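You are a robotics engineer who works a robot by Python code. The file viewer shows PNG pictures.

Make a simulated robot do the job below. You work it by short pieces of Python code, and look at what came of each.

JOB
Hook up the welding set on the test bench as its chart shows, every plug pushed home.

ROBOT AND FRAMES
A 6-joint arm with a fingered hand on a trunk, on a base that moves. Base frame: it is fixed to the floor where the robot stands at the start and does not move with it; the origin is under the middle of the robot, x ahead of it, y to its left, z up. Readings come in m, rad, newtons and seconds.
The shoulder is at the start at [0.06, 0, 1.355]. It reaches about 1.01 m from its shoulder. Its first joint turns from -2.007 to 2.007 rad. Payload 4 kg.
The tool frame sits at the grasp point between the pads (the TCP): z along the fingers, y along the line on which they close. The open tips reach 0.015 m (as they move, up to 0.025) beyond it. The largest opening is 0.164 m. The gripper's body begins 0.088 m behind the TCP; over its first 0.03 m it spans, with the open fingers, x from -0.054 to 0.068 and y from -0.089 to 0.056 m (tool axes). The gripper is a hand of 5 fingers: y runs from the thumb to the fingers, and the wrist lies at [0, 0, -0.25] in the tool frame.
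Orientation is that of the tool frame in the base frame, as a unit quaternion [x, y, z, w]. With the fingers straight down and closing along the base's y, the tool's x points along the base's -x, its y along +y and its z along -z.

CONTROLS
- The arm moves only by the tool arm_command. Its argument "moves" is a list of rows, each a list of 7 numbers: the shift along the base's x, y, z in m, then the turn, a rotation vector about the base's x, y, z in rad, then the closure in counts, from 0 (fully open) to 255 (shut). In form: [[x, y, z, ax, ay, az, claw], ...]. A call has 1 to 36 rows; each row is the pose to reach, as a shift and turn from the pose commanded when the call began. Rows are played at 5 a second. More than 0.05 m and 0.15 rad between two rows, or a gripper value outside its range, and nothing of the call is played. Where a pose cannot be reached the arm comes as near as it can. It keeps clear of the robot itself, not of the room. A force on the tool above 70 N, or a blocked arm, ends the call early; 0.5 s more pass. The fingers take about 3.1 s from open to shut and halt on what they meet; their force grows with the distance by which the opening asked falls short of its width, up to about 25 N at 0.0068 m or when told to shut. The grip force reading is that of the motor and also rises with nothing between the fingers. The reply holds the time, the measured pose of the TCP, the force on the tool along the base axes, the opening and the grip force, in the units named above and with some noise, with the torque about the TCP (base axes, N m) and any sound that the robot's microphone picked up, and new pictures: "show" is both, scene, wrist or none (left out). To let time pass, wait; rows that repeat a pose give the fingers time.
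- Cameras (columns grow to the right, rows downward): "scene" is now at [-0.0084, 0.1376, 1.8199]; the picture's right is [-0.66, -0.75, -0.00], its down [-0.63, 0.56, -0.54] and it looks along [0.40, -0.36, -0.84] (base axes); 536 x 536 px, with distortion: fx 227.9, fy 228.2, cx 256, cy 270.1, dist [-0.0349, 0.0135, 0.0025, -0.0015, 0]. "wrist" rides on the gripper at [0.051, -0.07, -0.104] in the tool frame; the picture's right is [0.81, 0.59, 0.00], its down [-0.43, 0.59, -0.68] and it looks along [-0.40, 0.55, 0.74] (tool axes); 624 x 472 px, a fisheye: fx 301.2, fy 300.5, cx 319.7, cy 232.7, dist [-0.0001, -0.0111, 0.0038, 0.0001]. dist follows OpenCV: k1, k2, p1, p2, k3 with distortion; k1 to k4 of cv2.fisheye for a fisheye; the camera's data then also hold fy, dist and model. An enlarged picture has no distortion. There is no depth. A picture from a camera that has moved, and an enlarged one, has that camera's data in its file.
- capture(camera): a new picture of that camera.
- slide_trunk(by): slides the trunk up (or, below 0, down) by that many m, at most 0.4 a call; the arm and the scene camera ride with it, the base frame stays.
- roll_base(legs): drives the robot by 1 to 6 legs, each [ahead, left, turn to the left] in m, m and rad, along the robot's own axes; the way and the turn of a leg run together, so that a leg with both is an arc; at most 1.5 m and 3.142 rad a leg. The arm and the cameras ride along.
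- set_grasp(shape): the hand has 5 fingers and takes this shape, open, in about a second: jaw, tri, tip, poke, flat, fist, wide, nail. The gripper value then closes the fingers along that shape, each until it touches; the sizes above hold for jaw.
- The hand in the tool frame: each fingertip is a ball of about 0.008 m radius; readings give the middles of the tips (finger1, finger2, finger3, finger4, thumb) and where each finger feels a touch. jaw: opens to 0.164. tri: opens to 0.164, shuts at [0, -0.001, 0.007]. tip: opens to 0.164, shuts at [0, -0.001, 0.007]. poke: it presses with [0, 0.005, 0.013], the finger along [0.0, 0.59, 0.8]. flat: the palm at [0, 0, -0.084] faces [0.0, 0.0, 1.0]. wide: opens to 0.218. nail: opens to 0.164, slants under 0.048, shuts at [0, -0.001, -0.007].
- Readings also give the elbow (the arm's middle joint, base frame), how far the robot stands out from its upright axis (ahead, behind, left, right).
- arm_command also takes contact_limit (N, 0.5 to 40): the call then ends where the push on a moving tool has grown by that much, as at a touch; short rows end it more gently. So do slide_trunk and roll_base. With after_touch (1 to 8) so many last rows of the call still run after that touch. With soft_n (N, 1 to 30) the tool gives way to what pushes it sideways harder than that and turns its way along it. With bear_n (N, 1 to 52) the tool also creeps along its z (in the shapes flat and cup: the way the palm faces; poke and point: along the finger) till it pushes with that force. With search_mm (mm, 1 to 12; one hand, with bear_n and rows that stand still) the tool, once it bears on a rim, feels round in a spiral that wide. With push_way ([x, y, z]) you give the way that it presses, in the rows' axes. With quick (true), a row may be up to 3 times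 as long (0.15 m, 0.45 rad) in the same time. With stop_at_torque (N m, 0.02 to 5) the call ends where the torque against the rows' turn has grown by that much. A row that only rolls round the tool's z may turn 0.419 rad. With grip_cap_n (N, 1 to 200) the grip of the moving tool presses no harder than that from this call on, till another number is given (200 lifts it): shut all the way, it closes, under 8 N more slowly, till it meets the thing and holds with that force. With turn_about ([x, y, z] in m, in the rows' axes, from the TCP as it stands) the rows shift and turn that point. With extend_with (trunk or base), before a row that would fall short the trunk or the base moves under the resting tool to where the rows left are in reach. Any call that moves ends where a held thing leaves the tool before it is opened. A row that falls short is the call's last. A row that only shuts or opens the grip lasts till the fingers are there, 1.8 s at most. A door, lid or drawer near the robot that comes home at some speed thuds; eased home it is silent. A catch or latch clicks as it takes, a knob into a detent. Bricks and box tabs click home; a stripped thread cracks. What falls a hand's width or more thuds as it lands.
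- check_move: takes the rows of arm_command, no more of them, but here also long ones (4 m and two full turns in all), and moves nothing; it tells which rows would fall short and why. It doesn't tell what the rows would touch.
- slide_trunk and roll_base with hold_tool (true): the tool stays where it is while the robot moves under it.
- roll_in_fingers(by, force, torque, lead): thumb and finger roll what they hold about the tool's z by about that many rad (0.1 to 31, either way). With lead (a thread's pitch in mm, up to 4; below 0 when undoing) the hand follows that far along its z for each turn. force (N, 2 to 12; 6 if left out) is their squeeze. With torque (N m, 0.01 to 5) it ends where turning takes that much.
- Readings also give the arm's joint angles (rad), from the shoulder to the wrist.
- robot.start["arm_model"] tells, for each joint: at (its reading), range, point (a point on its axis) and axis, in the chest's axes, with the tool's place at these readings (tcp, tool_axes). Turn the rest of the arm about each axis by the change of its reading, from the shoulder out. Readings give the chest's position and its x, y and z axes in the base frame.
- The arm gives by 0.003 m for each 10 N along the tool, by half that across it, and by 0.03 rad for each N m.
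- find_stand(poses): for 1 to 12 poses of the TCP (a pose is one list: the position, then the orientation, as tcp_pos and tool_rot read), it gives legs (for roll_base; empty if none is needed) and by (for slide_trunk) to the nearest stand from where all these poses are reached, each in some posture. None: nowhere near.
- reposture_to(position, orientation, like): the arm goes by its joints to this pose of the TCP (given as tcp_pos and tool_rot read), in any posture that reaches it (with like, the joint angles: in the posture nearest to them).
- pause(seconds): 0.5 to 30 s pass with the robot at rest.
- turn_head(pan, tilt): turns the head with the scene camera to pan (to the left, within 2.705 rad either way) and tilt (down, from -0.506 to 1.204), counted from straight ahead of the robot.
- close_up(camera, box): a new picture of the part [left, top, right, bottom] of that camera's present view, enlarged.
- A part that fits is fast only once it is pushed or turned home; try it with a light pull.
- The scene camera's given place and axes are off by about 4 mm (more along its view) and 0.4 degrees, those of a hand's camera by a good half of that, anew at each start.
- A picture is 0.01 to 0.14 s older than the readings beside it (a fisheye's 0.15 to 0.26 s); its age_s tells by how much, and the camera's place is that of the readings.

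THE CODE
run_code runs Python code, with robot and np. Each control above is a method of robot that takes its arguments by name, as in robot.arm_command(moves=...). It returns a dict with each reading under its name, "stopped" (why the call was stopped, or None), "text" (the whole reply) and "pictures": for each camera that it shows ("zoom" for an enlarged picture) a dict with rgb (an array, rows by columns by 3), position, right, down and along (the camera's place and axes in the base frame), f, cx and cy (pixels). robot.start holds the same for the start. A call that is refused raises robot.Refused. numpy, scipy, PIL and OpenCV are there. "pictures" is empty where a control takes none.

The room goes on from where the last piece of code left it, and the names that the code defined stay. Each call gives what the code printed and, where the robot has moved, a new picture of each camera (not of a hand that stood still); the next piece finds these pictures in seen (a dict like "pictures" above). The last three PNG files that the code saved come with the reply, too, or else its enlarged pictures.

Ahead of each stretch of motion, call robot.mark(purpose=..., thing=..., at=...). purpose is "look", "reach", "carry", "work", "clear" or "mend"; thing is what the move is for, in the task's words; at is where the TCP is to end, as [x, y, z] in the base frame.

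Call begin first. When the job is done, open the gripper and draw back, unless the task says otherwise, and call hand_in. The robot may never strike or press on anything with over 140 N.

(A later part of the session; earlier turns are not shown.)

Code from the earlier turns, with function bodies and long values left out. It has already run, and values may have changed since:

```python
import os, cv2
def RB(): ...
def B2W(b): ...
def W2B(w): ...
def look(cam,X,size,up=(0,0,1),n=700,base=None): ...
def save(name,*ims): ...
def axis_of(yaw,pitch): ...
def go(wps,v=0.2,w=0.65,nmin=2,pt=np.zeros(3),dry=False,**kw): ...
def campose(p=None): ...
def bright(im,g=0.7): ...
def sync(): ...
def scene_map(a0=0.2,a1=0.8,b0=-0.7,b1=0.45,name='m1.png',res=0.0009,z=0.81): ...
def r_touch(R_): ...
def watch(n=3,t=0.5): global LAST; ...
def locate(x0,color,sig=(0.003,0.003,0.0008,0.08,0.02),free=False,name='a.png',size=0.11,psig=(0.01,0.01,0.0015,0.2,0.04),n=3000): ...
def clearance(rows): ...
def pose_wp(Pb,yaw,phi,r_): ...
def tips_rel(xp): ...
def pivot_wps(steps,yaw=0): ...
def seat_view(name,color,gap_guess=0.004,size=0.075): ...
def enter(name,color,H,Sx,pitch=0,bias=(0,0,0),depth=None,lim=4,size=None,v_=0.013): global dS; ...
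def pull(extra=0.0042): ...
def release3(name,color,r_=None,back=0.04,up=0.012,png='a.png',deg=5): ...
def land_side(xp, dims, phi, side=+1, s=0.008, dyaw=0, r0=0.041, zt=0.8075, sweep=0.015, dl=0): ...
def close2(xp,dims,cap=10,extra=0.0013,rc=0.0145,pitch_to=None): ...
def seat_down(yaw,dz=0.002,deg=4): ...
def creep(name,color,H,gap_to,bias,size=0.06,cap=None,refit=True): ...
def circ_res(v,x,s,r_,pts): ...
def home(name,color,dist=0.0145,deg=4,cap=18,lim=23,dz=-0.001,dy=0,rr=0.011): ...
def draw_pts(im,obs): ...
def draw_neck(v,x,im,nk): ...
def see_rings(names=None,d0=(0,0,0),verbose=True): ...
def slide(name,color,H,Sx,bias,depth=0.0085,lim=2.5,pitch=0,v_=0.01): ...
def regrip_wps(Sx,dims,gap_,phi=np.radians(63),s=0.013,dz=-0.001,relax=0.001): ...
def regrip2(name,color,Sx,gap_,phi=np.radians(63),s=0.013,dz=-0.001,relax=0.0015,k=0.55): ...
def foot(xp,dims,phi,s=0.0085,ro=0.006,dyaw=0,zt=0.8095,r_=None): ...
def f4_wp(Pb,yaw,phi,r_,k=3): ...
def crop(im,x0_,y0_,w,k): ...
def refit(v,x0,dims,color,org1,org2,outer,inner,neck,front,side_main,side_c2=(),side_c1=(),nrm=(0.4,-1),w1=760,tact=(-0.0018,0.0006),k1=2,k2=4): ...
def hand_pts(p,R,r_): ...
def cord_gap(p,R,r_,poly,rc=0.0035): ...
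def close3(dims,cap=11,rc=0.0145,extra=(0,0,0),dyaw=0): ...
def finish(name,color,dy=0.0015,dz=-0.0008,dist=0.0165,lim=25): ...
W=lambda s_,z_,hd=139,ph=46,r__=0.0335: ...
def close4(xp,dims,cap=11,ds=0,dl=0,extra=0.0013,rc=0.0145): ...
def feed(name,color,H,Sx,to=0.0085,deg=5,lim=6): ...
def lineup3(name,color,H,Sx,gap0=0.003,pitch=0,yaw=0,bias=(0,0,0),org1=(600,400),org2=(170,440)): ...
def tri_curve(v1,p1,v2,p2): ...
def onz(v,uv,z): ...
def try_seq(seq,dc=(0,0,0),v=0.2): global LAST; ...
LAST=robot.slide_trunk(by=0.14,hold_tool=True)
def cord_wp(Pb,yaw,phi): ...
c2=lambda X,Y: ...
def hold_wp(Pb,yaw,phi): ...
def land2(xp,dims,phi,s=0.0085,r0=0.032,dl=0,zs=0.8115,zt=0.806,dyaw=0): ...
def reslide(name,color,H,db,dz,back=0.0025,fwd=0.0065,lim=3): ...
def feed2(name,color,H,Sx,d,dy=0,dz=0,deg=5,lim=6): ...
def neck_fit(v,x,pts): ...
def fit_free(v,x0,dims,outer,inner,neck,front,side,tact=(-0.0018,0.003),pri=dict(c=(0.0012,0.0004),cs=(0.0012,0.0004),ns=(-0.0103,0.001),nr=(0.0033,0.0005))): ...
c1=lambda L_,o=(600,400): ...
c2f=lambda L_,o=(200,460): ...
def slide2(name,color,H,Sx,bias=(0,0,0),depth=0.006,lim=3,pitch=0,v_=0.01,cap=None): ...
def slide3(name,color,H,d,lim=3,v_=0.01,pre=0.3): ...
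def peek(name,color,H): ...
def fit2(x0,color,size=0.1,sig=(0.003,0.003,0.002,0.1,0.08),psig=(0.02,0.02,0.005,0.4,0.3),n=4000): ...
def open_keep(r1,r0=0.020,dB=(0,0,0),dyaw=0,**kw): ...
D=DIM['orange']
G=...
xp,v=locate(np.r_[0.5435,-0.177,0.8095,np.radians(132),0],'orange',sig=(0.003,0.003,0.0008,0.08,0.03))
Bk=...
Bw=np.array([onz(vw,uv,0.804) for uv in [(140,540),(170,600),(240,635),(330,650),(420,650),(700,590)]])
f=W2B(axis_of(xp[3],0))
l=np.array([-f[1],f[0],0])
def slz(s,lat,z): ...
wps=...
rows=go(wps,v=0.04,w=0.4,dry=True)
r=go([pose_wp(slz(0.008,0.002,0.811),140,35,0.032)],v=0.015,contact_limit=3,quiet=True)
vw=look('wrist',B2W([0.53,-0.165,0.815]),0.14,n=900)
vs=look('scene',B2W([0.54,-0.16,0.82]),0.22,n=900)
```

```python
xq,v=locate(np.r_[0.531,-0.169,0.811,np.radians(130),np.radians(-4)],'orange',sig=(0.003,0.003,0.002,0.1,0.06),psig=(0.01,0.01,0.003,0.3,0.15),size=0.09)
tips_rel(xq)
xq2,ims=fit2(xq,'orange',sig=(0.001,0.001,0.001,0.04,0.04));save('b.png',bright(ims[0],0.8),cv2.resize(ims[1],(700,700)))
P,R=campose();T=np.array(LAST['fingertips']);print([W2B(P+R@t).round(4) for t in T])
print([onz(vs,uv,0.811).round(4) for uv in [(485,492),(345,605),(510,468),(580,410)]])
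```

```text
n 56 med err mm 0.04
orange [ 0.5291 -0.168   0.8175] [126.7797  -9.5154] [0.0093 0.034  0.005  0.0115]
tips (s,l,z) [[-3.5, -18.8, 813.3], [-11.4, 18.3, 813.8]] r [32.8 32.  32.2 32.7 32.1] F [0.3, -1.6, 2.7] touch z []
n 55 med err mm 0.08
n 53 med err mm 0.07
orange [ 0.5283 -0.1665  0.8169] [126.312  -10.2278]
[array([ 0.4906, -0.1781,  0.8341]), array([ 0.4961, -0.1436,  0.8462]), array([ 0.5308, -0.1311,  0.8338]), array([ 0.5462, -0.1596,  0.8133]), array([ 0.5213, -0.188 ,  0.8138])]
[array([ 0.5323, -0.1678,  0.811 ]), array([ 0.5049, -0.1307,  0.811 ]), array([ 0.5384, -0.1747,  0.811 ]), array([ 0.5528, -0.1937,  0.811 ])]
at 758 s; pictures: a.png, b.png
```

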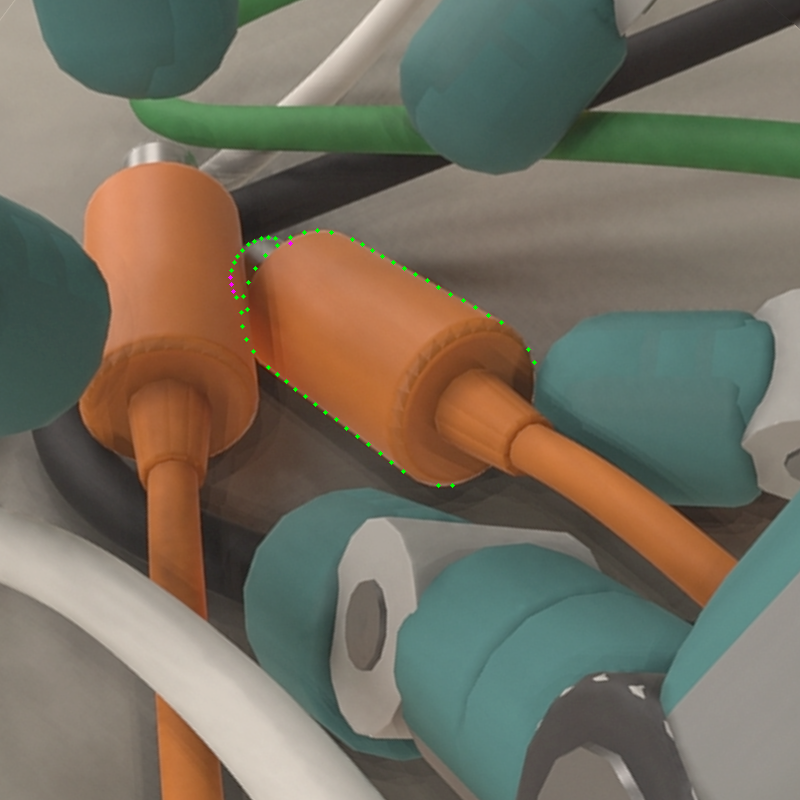

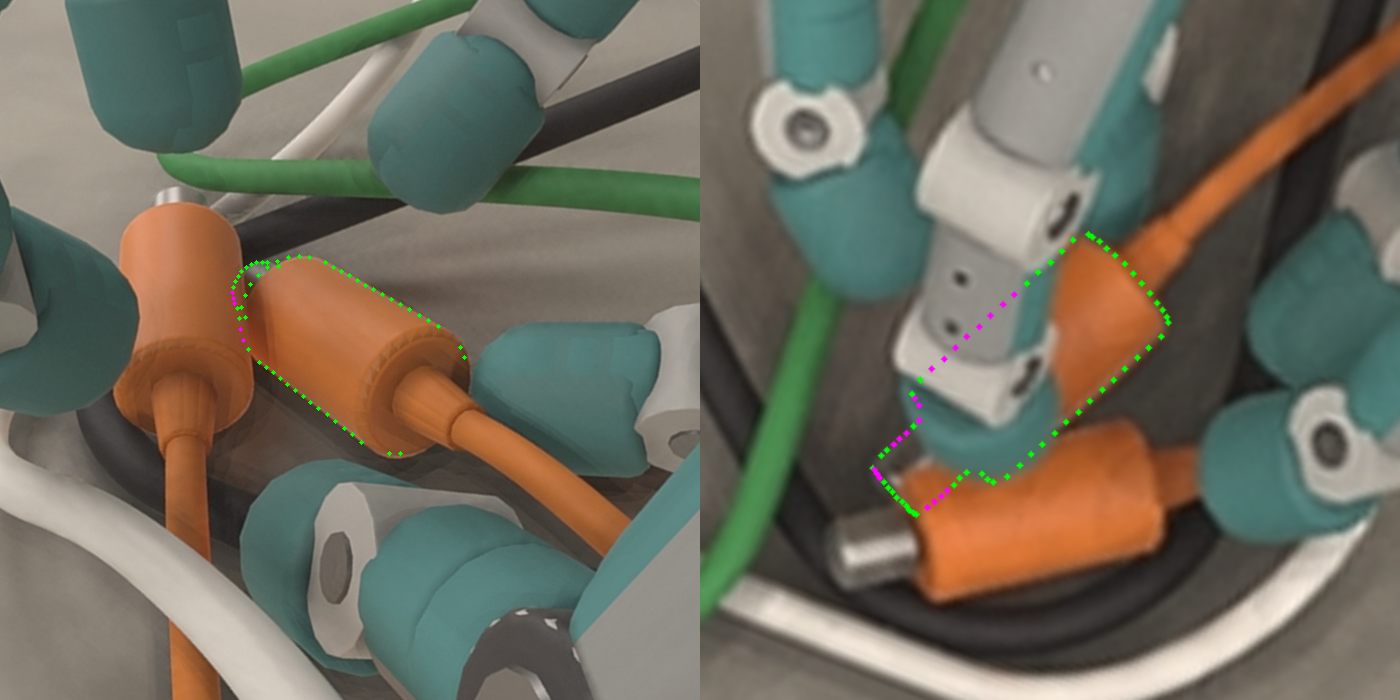

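```python
robot.mark(purpose='reach',thing='orange plug',at=B2W([0.528,-0.168,0.822]).tolist())
fq=W2B(axis_of(xq2[3],0))
close3([0.003],cap=11,rc=0.009,extra=-0.001*fq+np.array([0,0,0.001]),dyaw=-8)
watch(1);tips_rel(xq2)
vw=look('wrist',B2W([0.525,-0.165,0.82]),0.12,n=900);save('a.png',bright(vw['rgb'],0.8))
vs=look('scene',B2W([0.54,-0.16,0.82]),0.22,n=900);save('b.png',bright(vs['rgb'],0.8))
```

```text
w 0.0 ff 4.9 F [-0.31, -1.31, 2.81] r [ 6.1 12.   8.9 14.7  7.8] z [10.5  7.1  4.9  7.3  9.2] ang4 191 touch []
w 0.0 ff 4.5 F [0.25, -1.47, 2.15] r [ 6.1 12.   8.9 14.7  7.8] z [10.5  7.1  4.9  7.3  9.2] ang4 191 touch []
tips (s,l,z) [[-10.0, -8.4, 813.3], [-6.7, 6.6, 814.2]] r [ 6.1 12.   8.9 14.7  7.8] F [0.2, -1.9, 2.7] touch z []
at 761 s; pictures: scene, wrist, a.png, b.png
```

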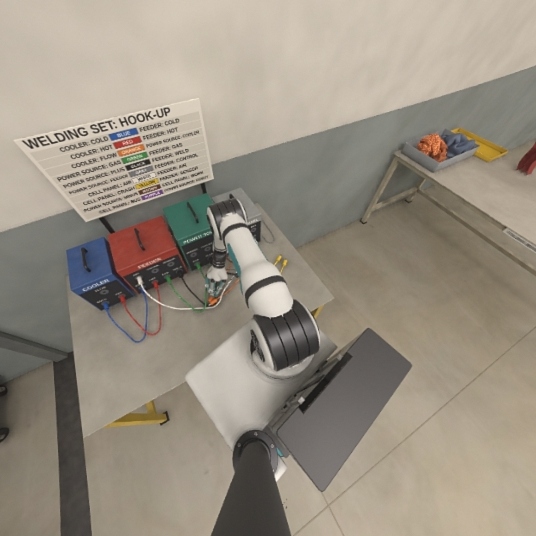

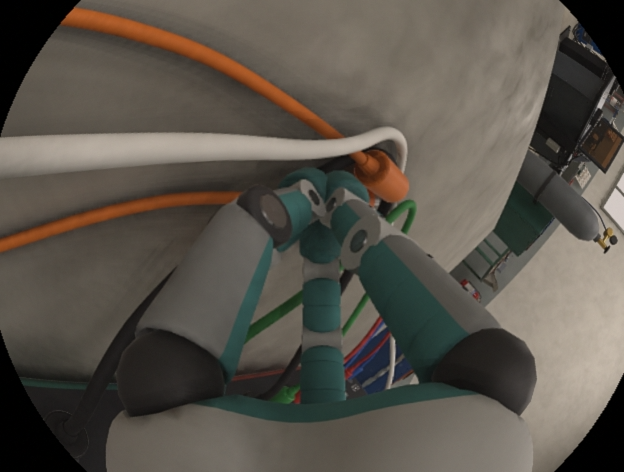

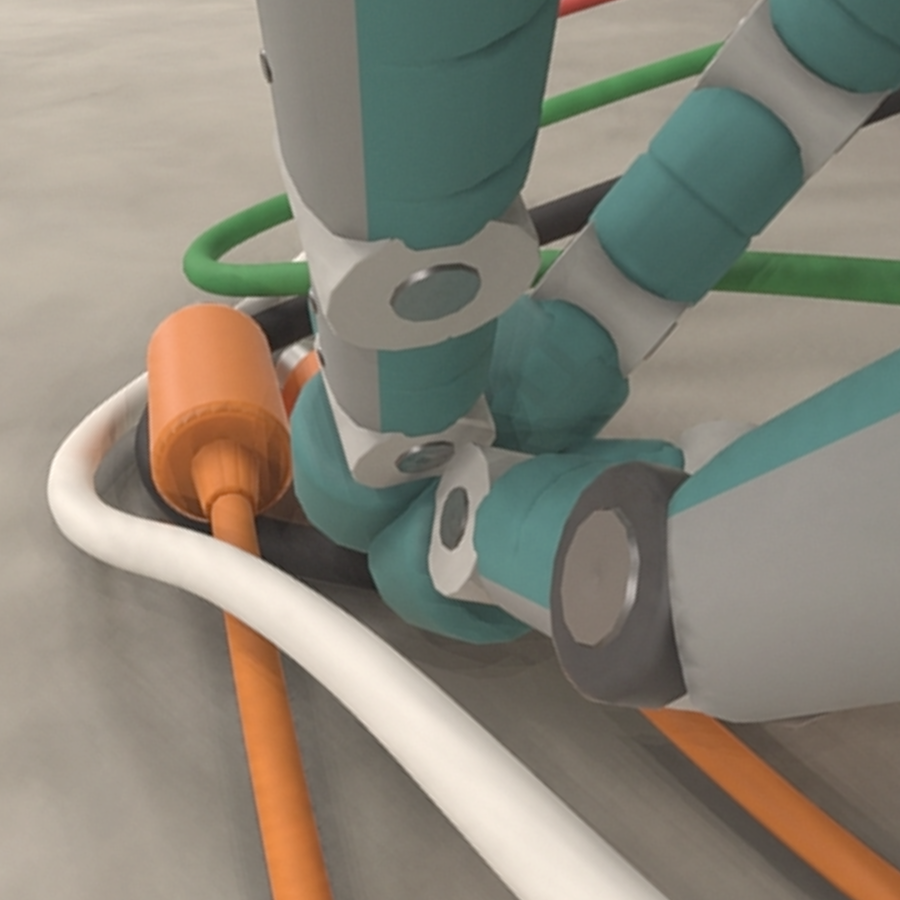

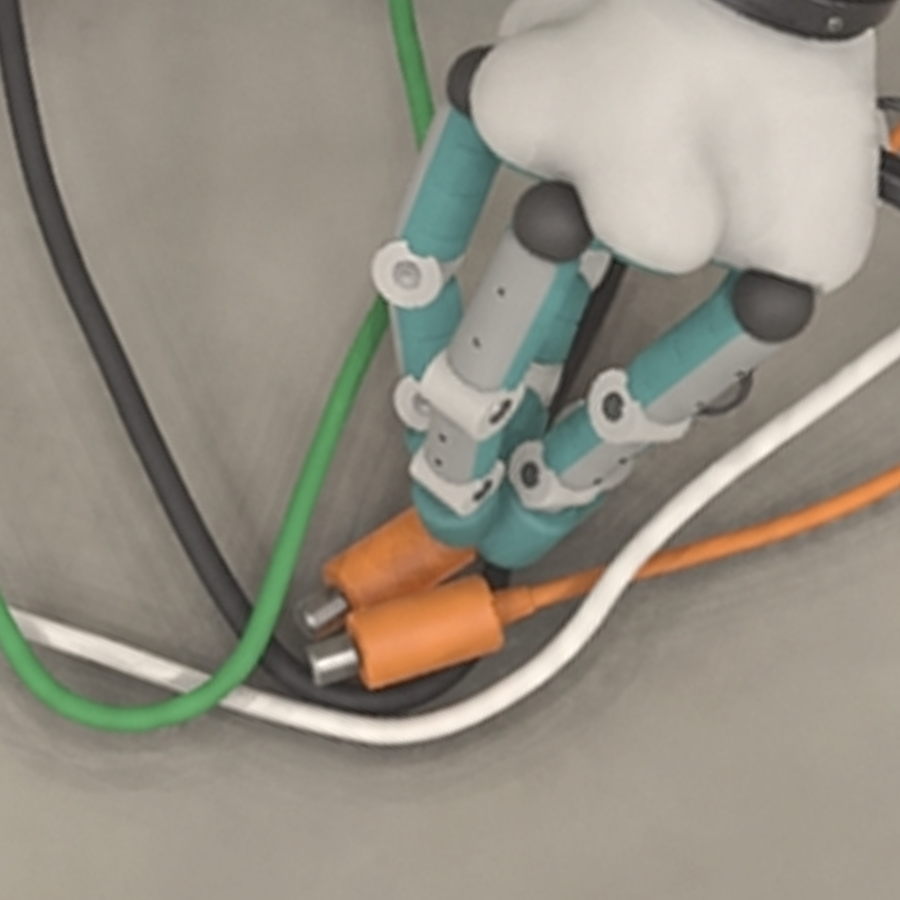

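```python
robot.mark(purpose='carry',thing='orange plug',at=B2W([0.53,-0.17,0.86]).tolist())
sync();P,R=campose();T=np.array(LAST['fingertips']);M0=W2B(P+R@(0.5*(T[3]+T[4])));print(M0)
r=go([hold_wp(M0+[0.002,-0.003,0.015],130,36),hold_wp(M0+[0.0,-0.002,0.04],125,38)],v=0.04,w=0.3,contact_limit=7,quiet=True);print(r['stopped'])
watch(1)
P,R=campose()
vw=look('wrist',P,0.16,n=900);save('a.png',bright(vw['rgb'],0.8))
vs=look('scene',B2W([0.54,-0.16,0.83]),0.26,n=900);save('b.png',bright(vs['rgb'],0.8))
```

```text
[ 0.5339 -0.1727  0.8138]
None
w 0.0 ff 4.8 F [-0.11, 0.12, -0.27] r [ 7.2 12.4  8.9 14.7  7.8] z [10.7  7.8  4.9  7.3  9.2] ang4 191 touch []
at 764 s; pictures: scene, wrist, a.png, b.png
```

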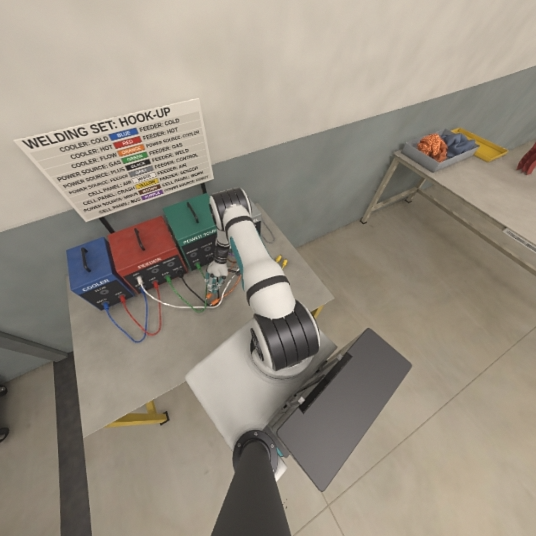

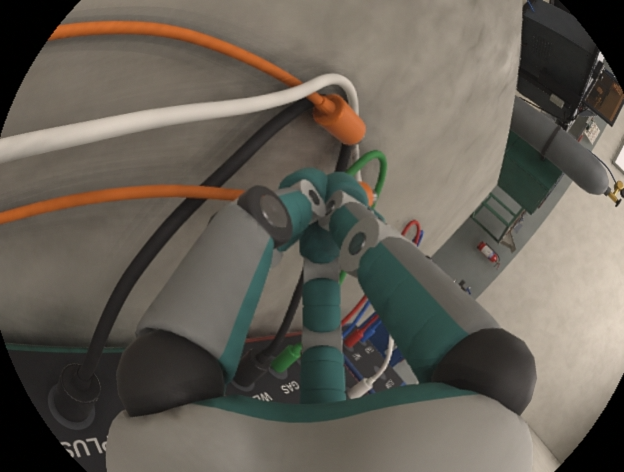

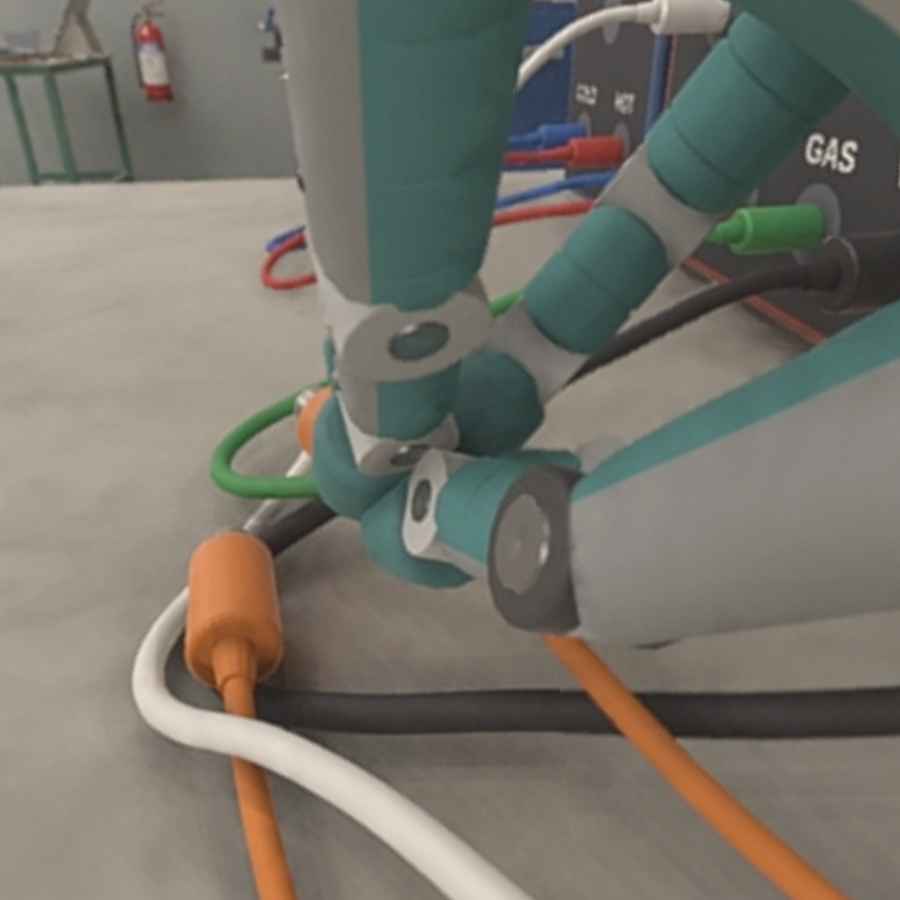

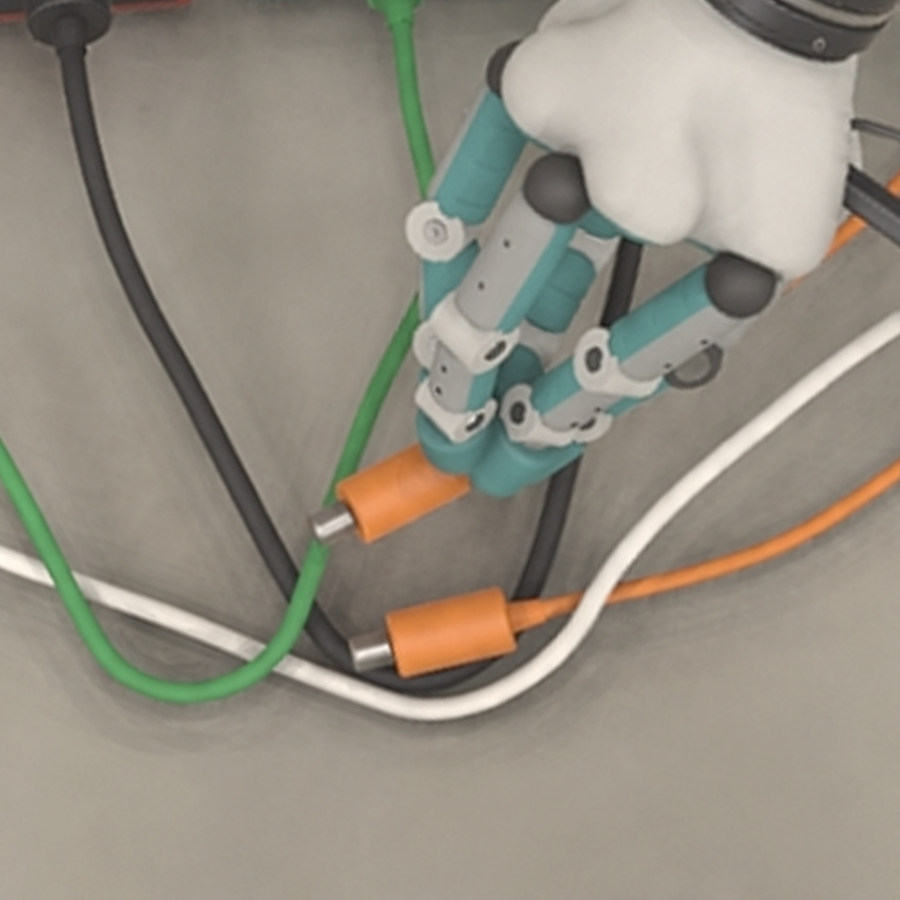

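```python
robot.mark(purpose='carry',thing='orange lead (draw it out of the purple loop)',at=B2W([0.45,0.03,0.885]).tolist())
wps=[hold_wp([0.515,-0.13,0.878],120,42),hold_wp([0.48,-0.04,0.88],115,45),hold_wp([0.455,0.02,0.875],112,45)]
rows=go(wps,v=0.08,w=0.4,dry=True);print(clearance(rows).min(0))
r=go(wps,v=0.08,w=0.4,quiet=True);print(r['stopped'])
watch(1)
L=scene_map(0.25,0.8,-0.7,0.25,'m1.png',res=0.0007)
vs=look('scene',B2W([0.60,-0.38,0.84]),0.34,n=1000);save('b.png',bright(vs['rgb'],0.8))
```

```text
rows 15 maxerr 3.1243975533091467e-07 margins [1.5969 1.3505 0.8437 0.3025 0.4265 2.0165] min|q6| 0.8336711224090672 end [ 0.047   1.2518  1.7219 -1.9359 -0.8337  0.8468]
[0.044  0.0321]
None
w 0.0 ff 5.1 F [-0.03, -0.22, -0.55] r [ 7.2 12.4  8.9 14.7  7.8] z [10.7  7.8  4.9  7.3  9.2] ang4 191 touch []
at 769 s; pictures: scene, wrist, m1.png, b.png
```

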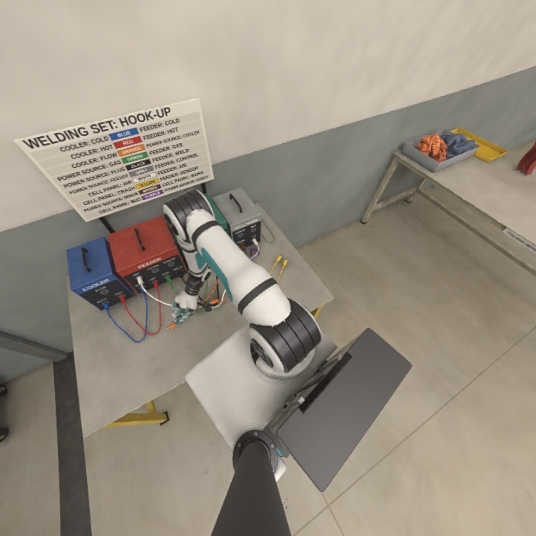

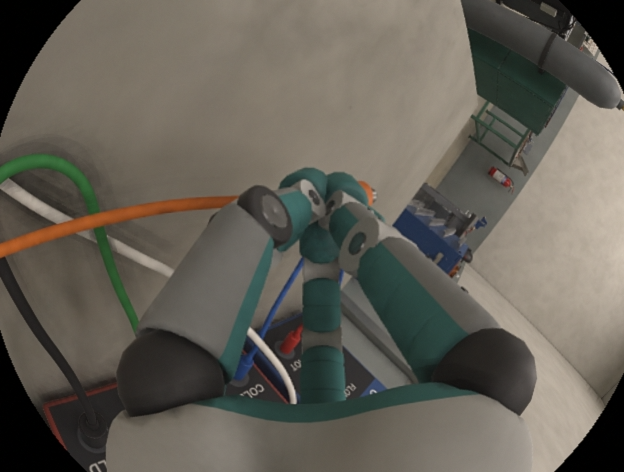

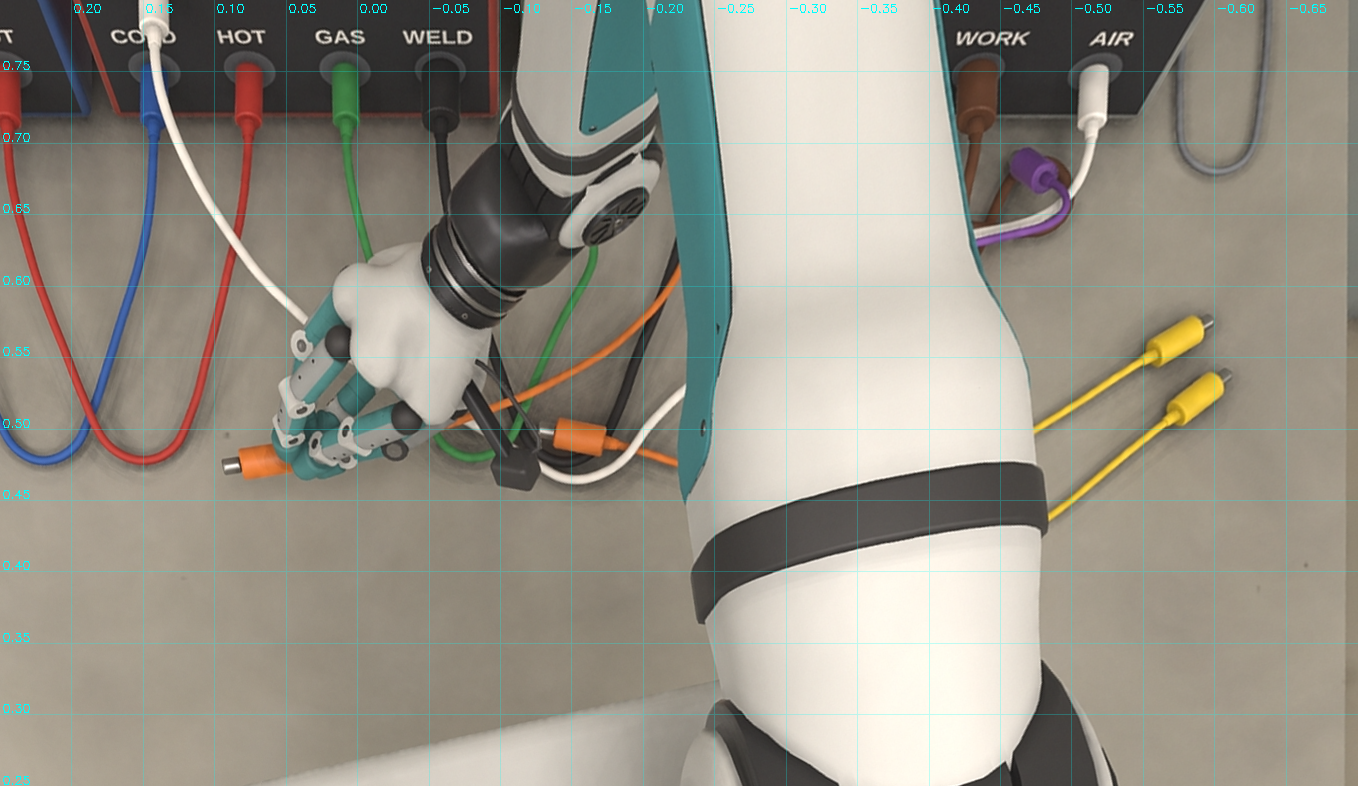

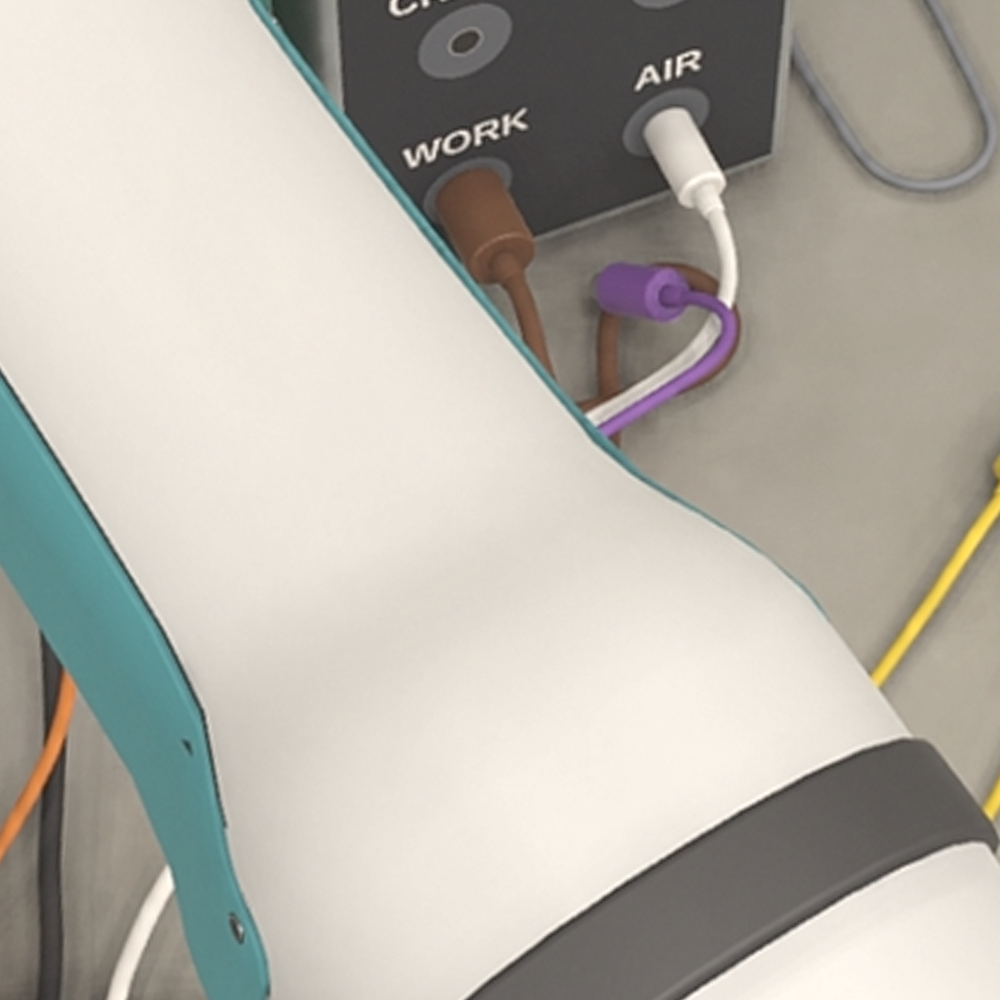

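```python
sync();P,R=campose();print(W2B(P))
robot.mark(purpose='carry',thing='orange lead (draw it out of the purple loop)',at=B2W([0.39,0.19,0.88]).tolist())
wps=[hold_wp([0.42,0.10,0.868],111,45),hold_wp([0.39,0.18,0.862],110,45)]
rows=go(wps,v=0.05,w=0.4,dry=True);print(clearance(rows).min(0))
r=go(wps,v=0.05,w=0.4,quiet=True,contact_limit=4);print(r['stopped'])
if r['stopped']:sync()
watch(1)
L=scene_map(0.25,0.8,-0.7,0.3,'m1.png',res=0.0007)
vs=look('scene',B2W([0.58,-0.33,0.84]),0.38,n=1000);save('b.png',bright(vs['rgb'],0.8))
```

```text
[0.453  0.0206 0.8852]
rows 19 maxerr 7.234428622771764e-08 margins [1.6143 1.4283 0.8108 0.9335 0.5829 2.1456] min|q6| 0.7669202005522388 end [-0.3405  1.277   1.724  -1.5018 -0.7669  0.8231]
[0.0469 0.1313]
None
w 0.0 ff 5.0 F [-0.13, -0.46, -0.35] r [ 7.2 12.4  8.9 14.7  7.8] z [10.7  7.8  4.9  7.3  9.2] ang4 191 touch []
at 777 s; pictures: scene, wrist, m1.png, b.png
```

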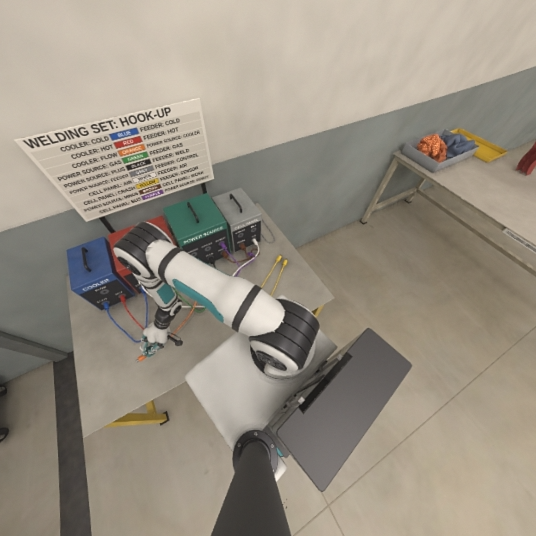

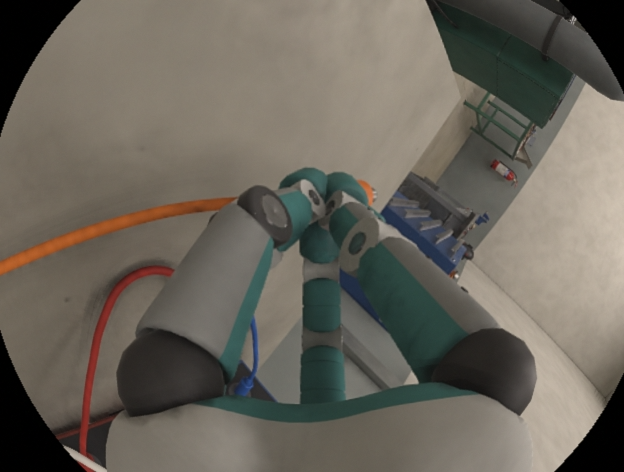

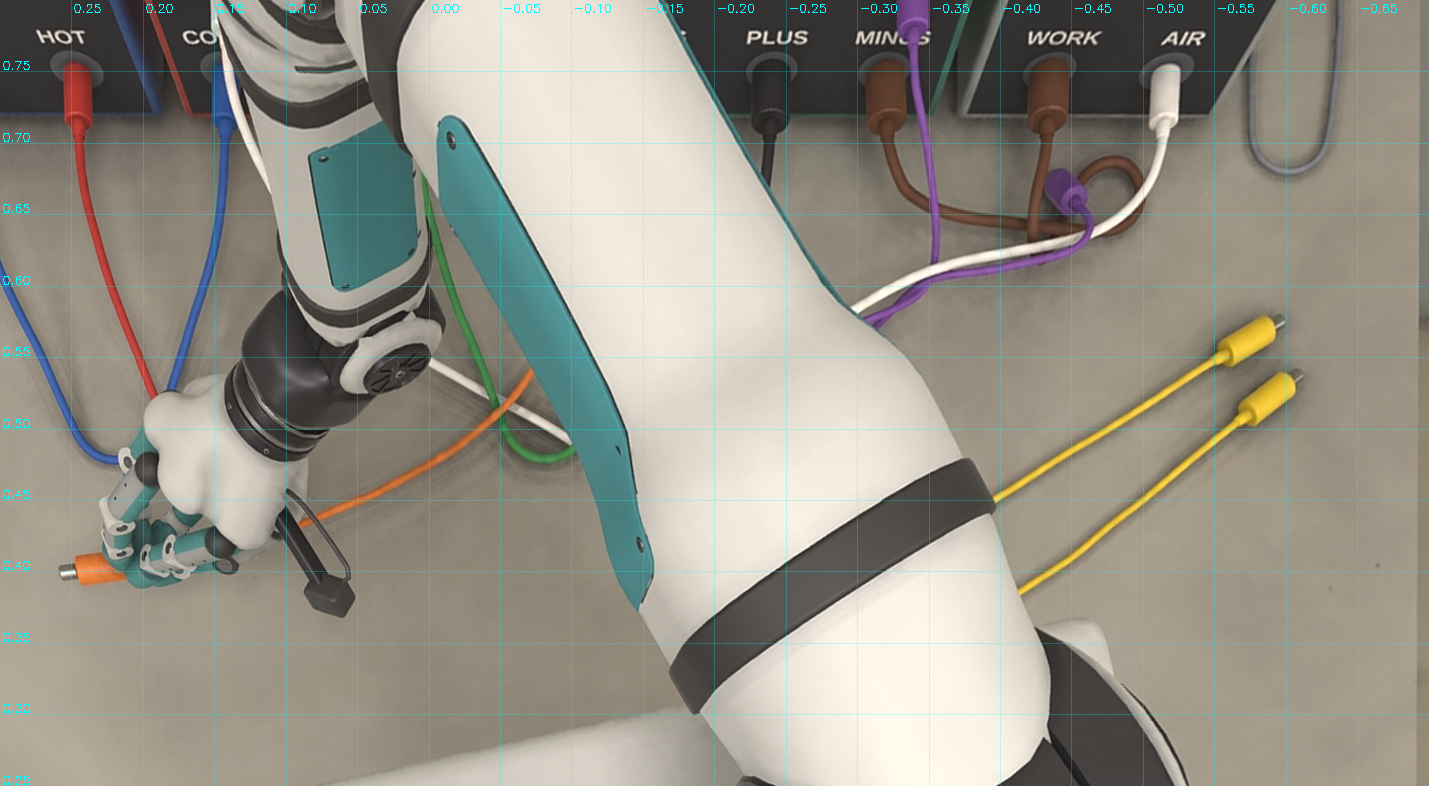

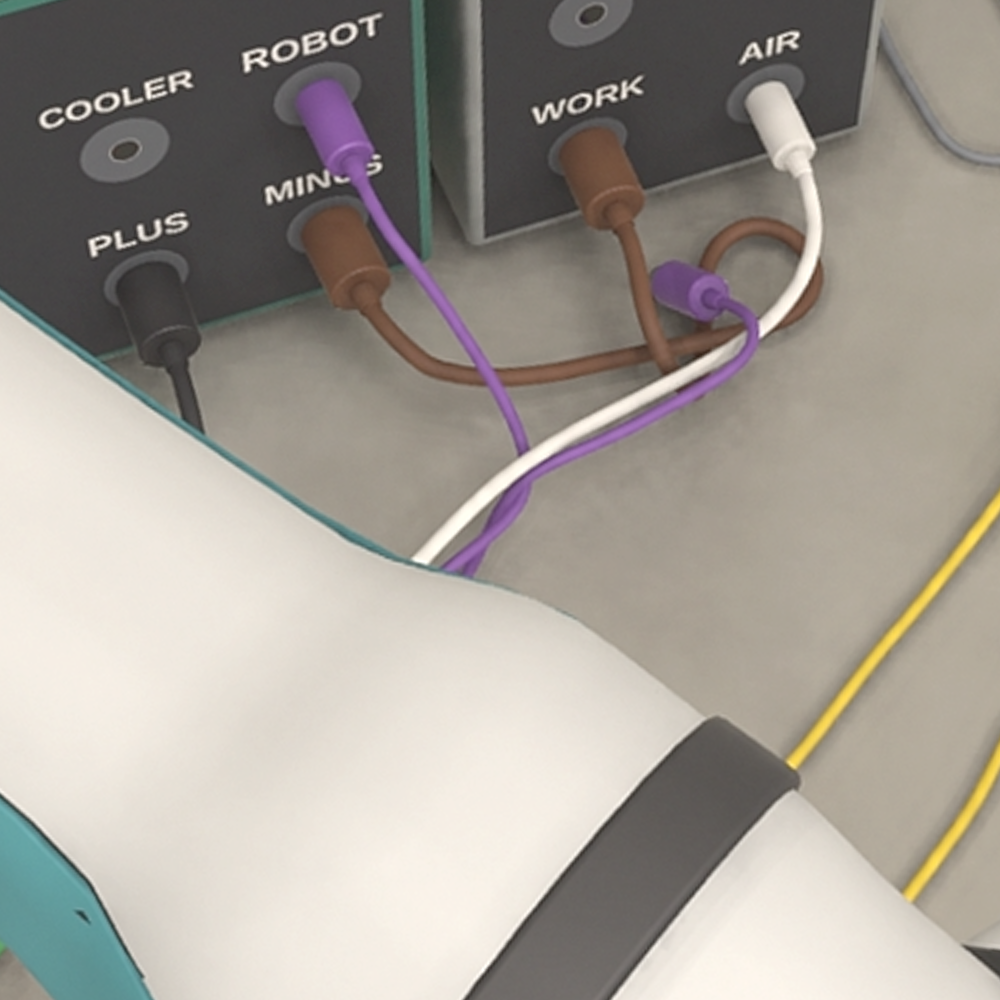

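```python
robot.mark(purpose='carry',thing='orange lead (draw it out of the purple loop)',at=B2W([0.355,0.30,0.87]).tolist())
wps=[hold_wp([0.358,0.30,0.86],106,45)]
rows=go(wps,v=0.05,w=0.4,dry=True);print(clearance(rows).min(0))
r=go(wps,v=0.05,w=0.4,quiet=True,contact_limit=4);print(r['stopped'])
if r['stopped']:sync()
watch(1)
L=scene_map(0.25,0.8,-0.6,0.4,'m1.png',res=0.0007)
vs=look('scene',B2W([0.56,-0.30,0.84]),0.38,n=1000);save('b.png',bright(vs['rgb'],0.8))
```

```text
rows 14 maxerr 1.0524897902836358e-07 margins [1.3627 1.3876 0.8467 1.3661 0.6467 2.0569] min|q6| 0.6921198392519746 end [-0.592   1.3177  1.5884 -1.2765 -0.6921  0.945 ]
[0.0449 0.2023]
None
w 0.0 ff 4.8 F [-0.27, -0.38, -0.28] r [ 7.2 12.4  8.9 14.7  7.8] z [10.7  7.8  4.9  7.3  9.2] ang4 191 touch []
at 784 s; pictures: scene, wrist, m1.png, b.png
```

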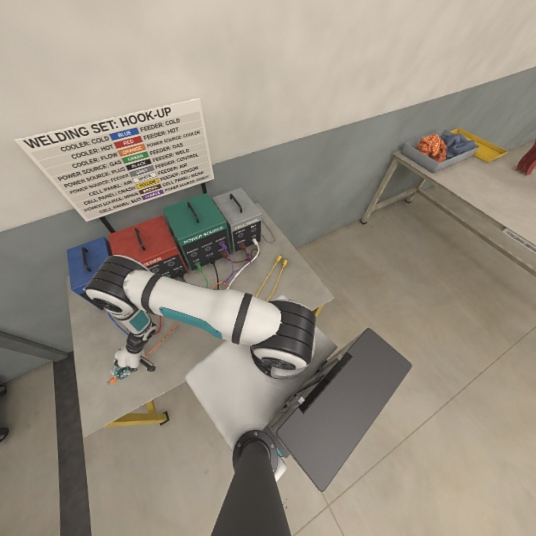

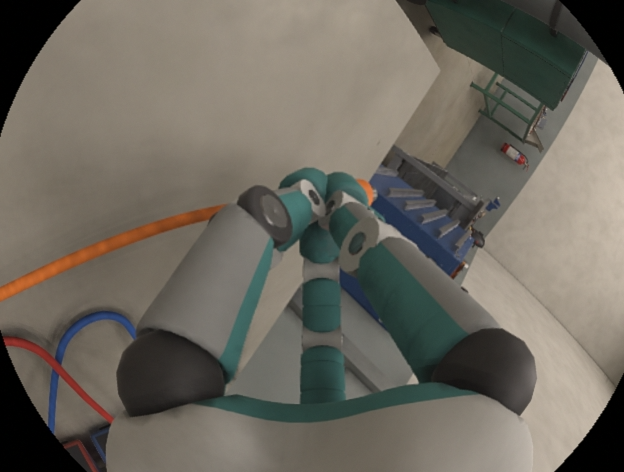

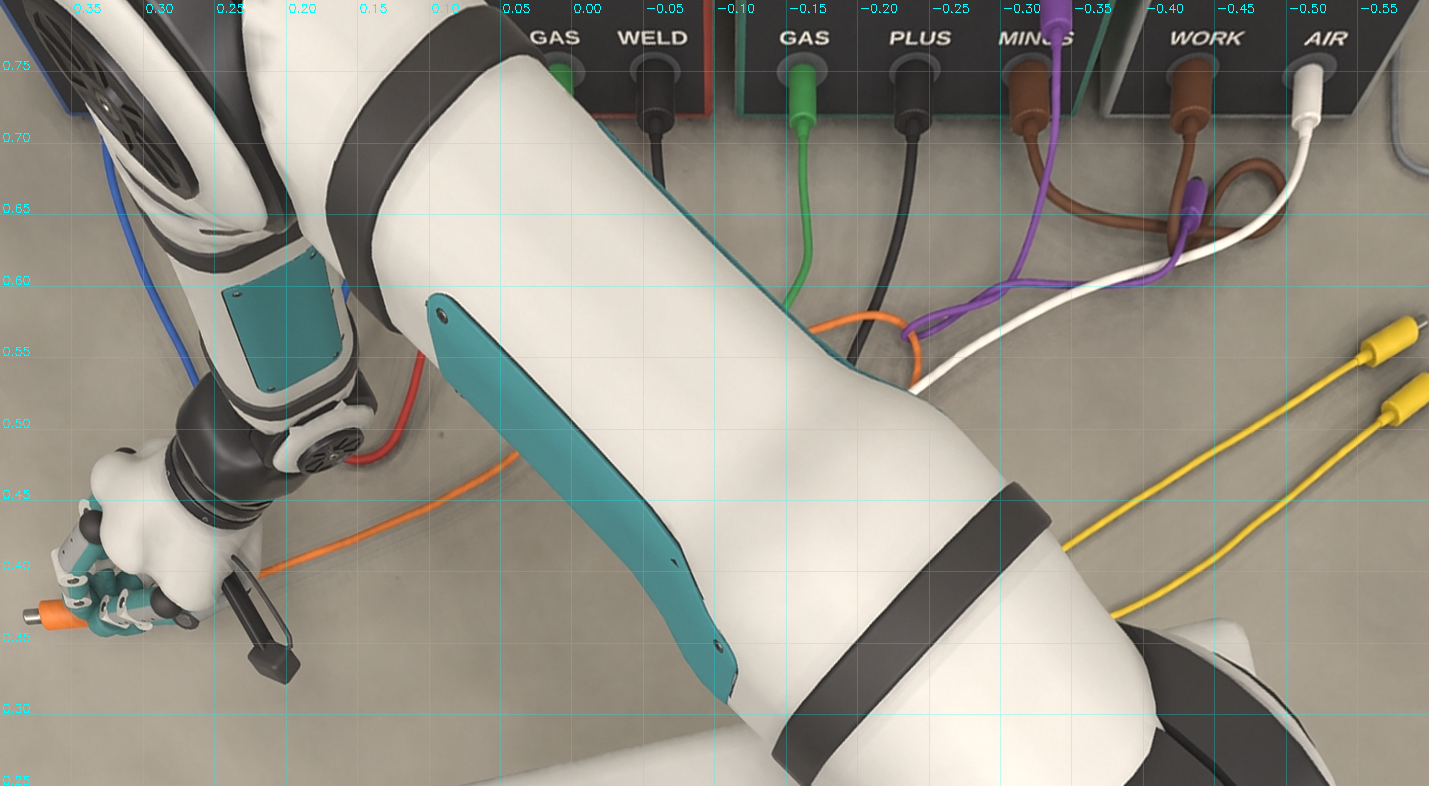

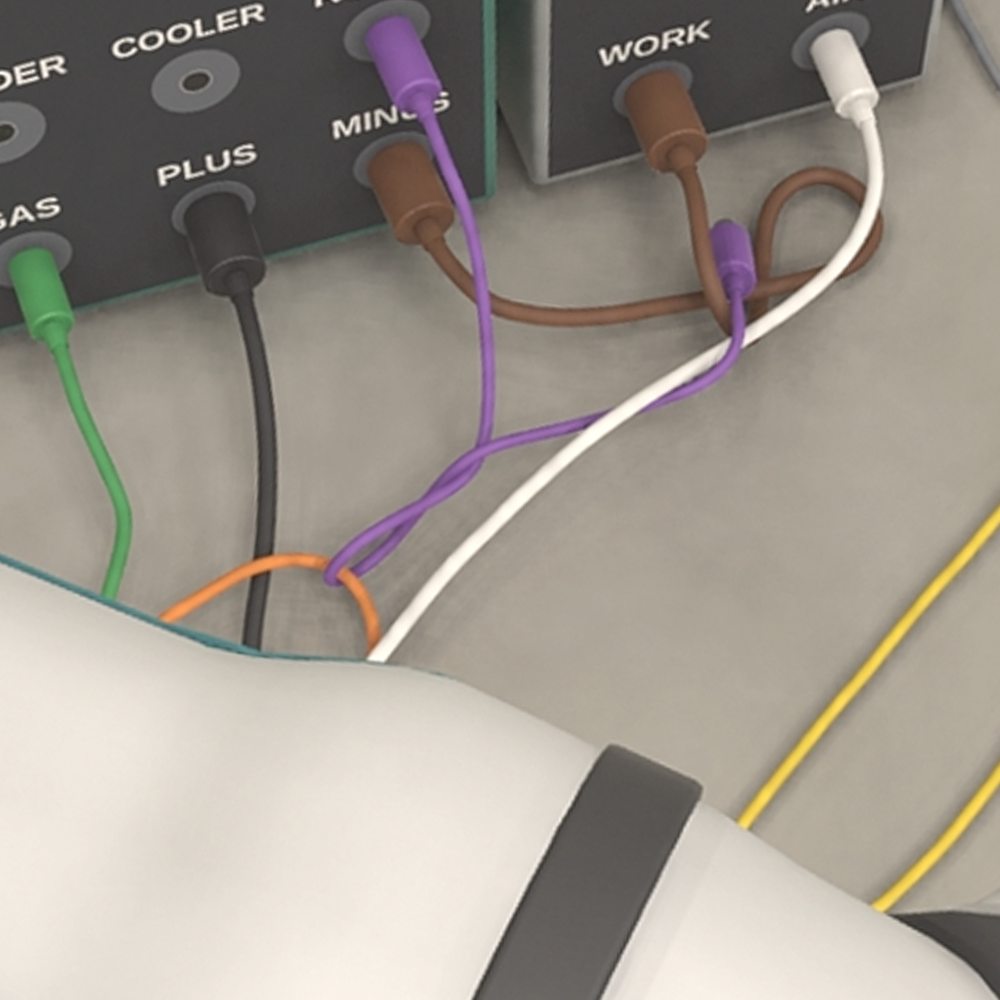

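```python
robot.mark(purpose='carry',thing='orange lead (draw it out of the purple loop)',at=B2W([0.335,0.42,0.88]).tolist())
wps=[hold_wp([0.335,0.42,0.87],104,45)]
rows=go(wps,v=0.05,w=0.4,dry=True);print(clearance(rows).min(0))
r=go(wps,v=0.05,w=0.4,quiet=True,contact_limit=4);print(r['stopped'])
if r['stopped']:sync()
watch(1)
L=scene_map(0.25,0.8,-0.6,0.5,'m1.png',res=0.0008)
vs=look('scene',B2W([0.56,-0.25,0.84]),0.38,n=1000);save('b.png',bright(vs['rgb'],0.8))
```

```text
rows 14 maxerr 2.345137399147814e-07 margins [1.1768 1.3266 0.9768 1.567  0.7234 1.7748] min|q6| 0.5678982800044805 end [-0.7779  1.3787  1.3323 -1.2954 -0.5679  1.2271]
[0.0452 0.2457]
None
w 0.0 ff 4.7 F [-0.14, -0.29, -0.11] r [ 7.2 12.4  8.9 14.7  7.8] z [10.7  7.8  4.9  7.3  9.2] ang4 191 touch []
at 794 s; pictures: scene, wrist, m1.png, b.png
```

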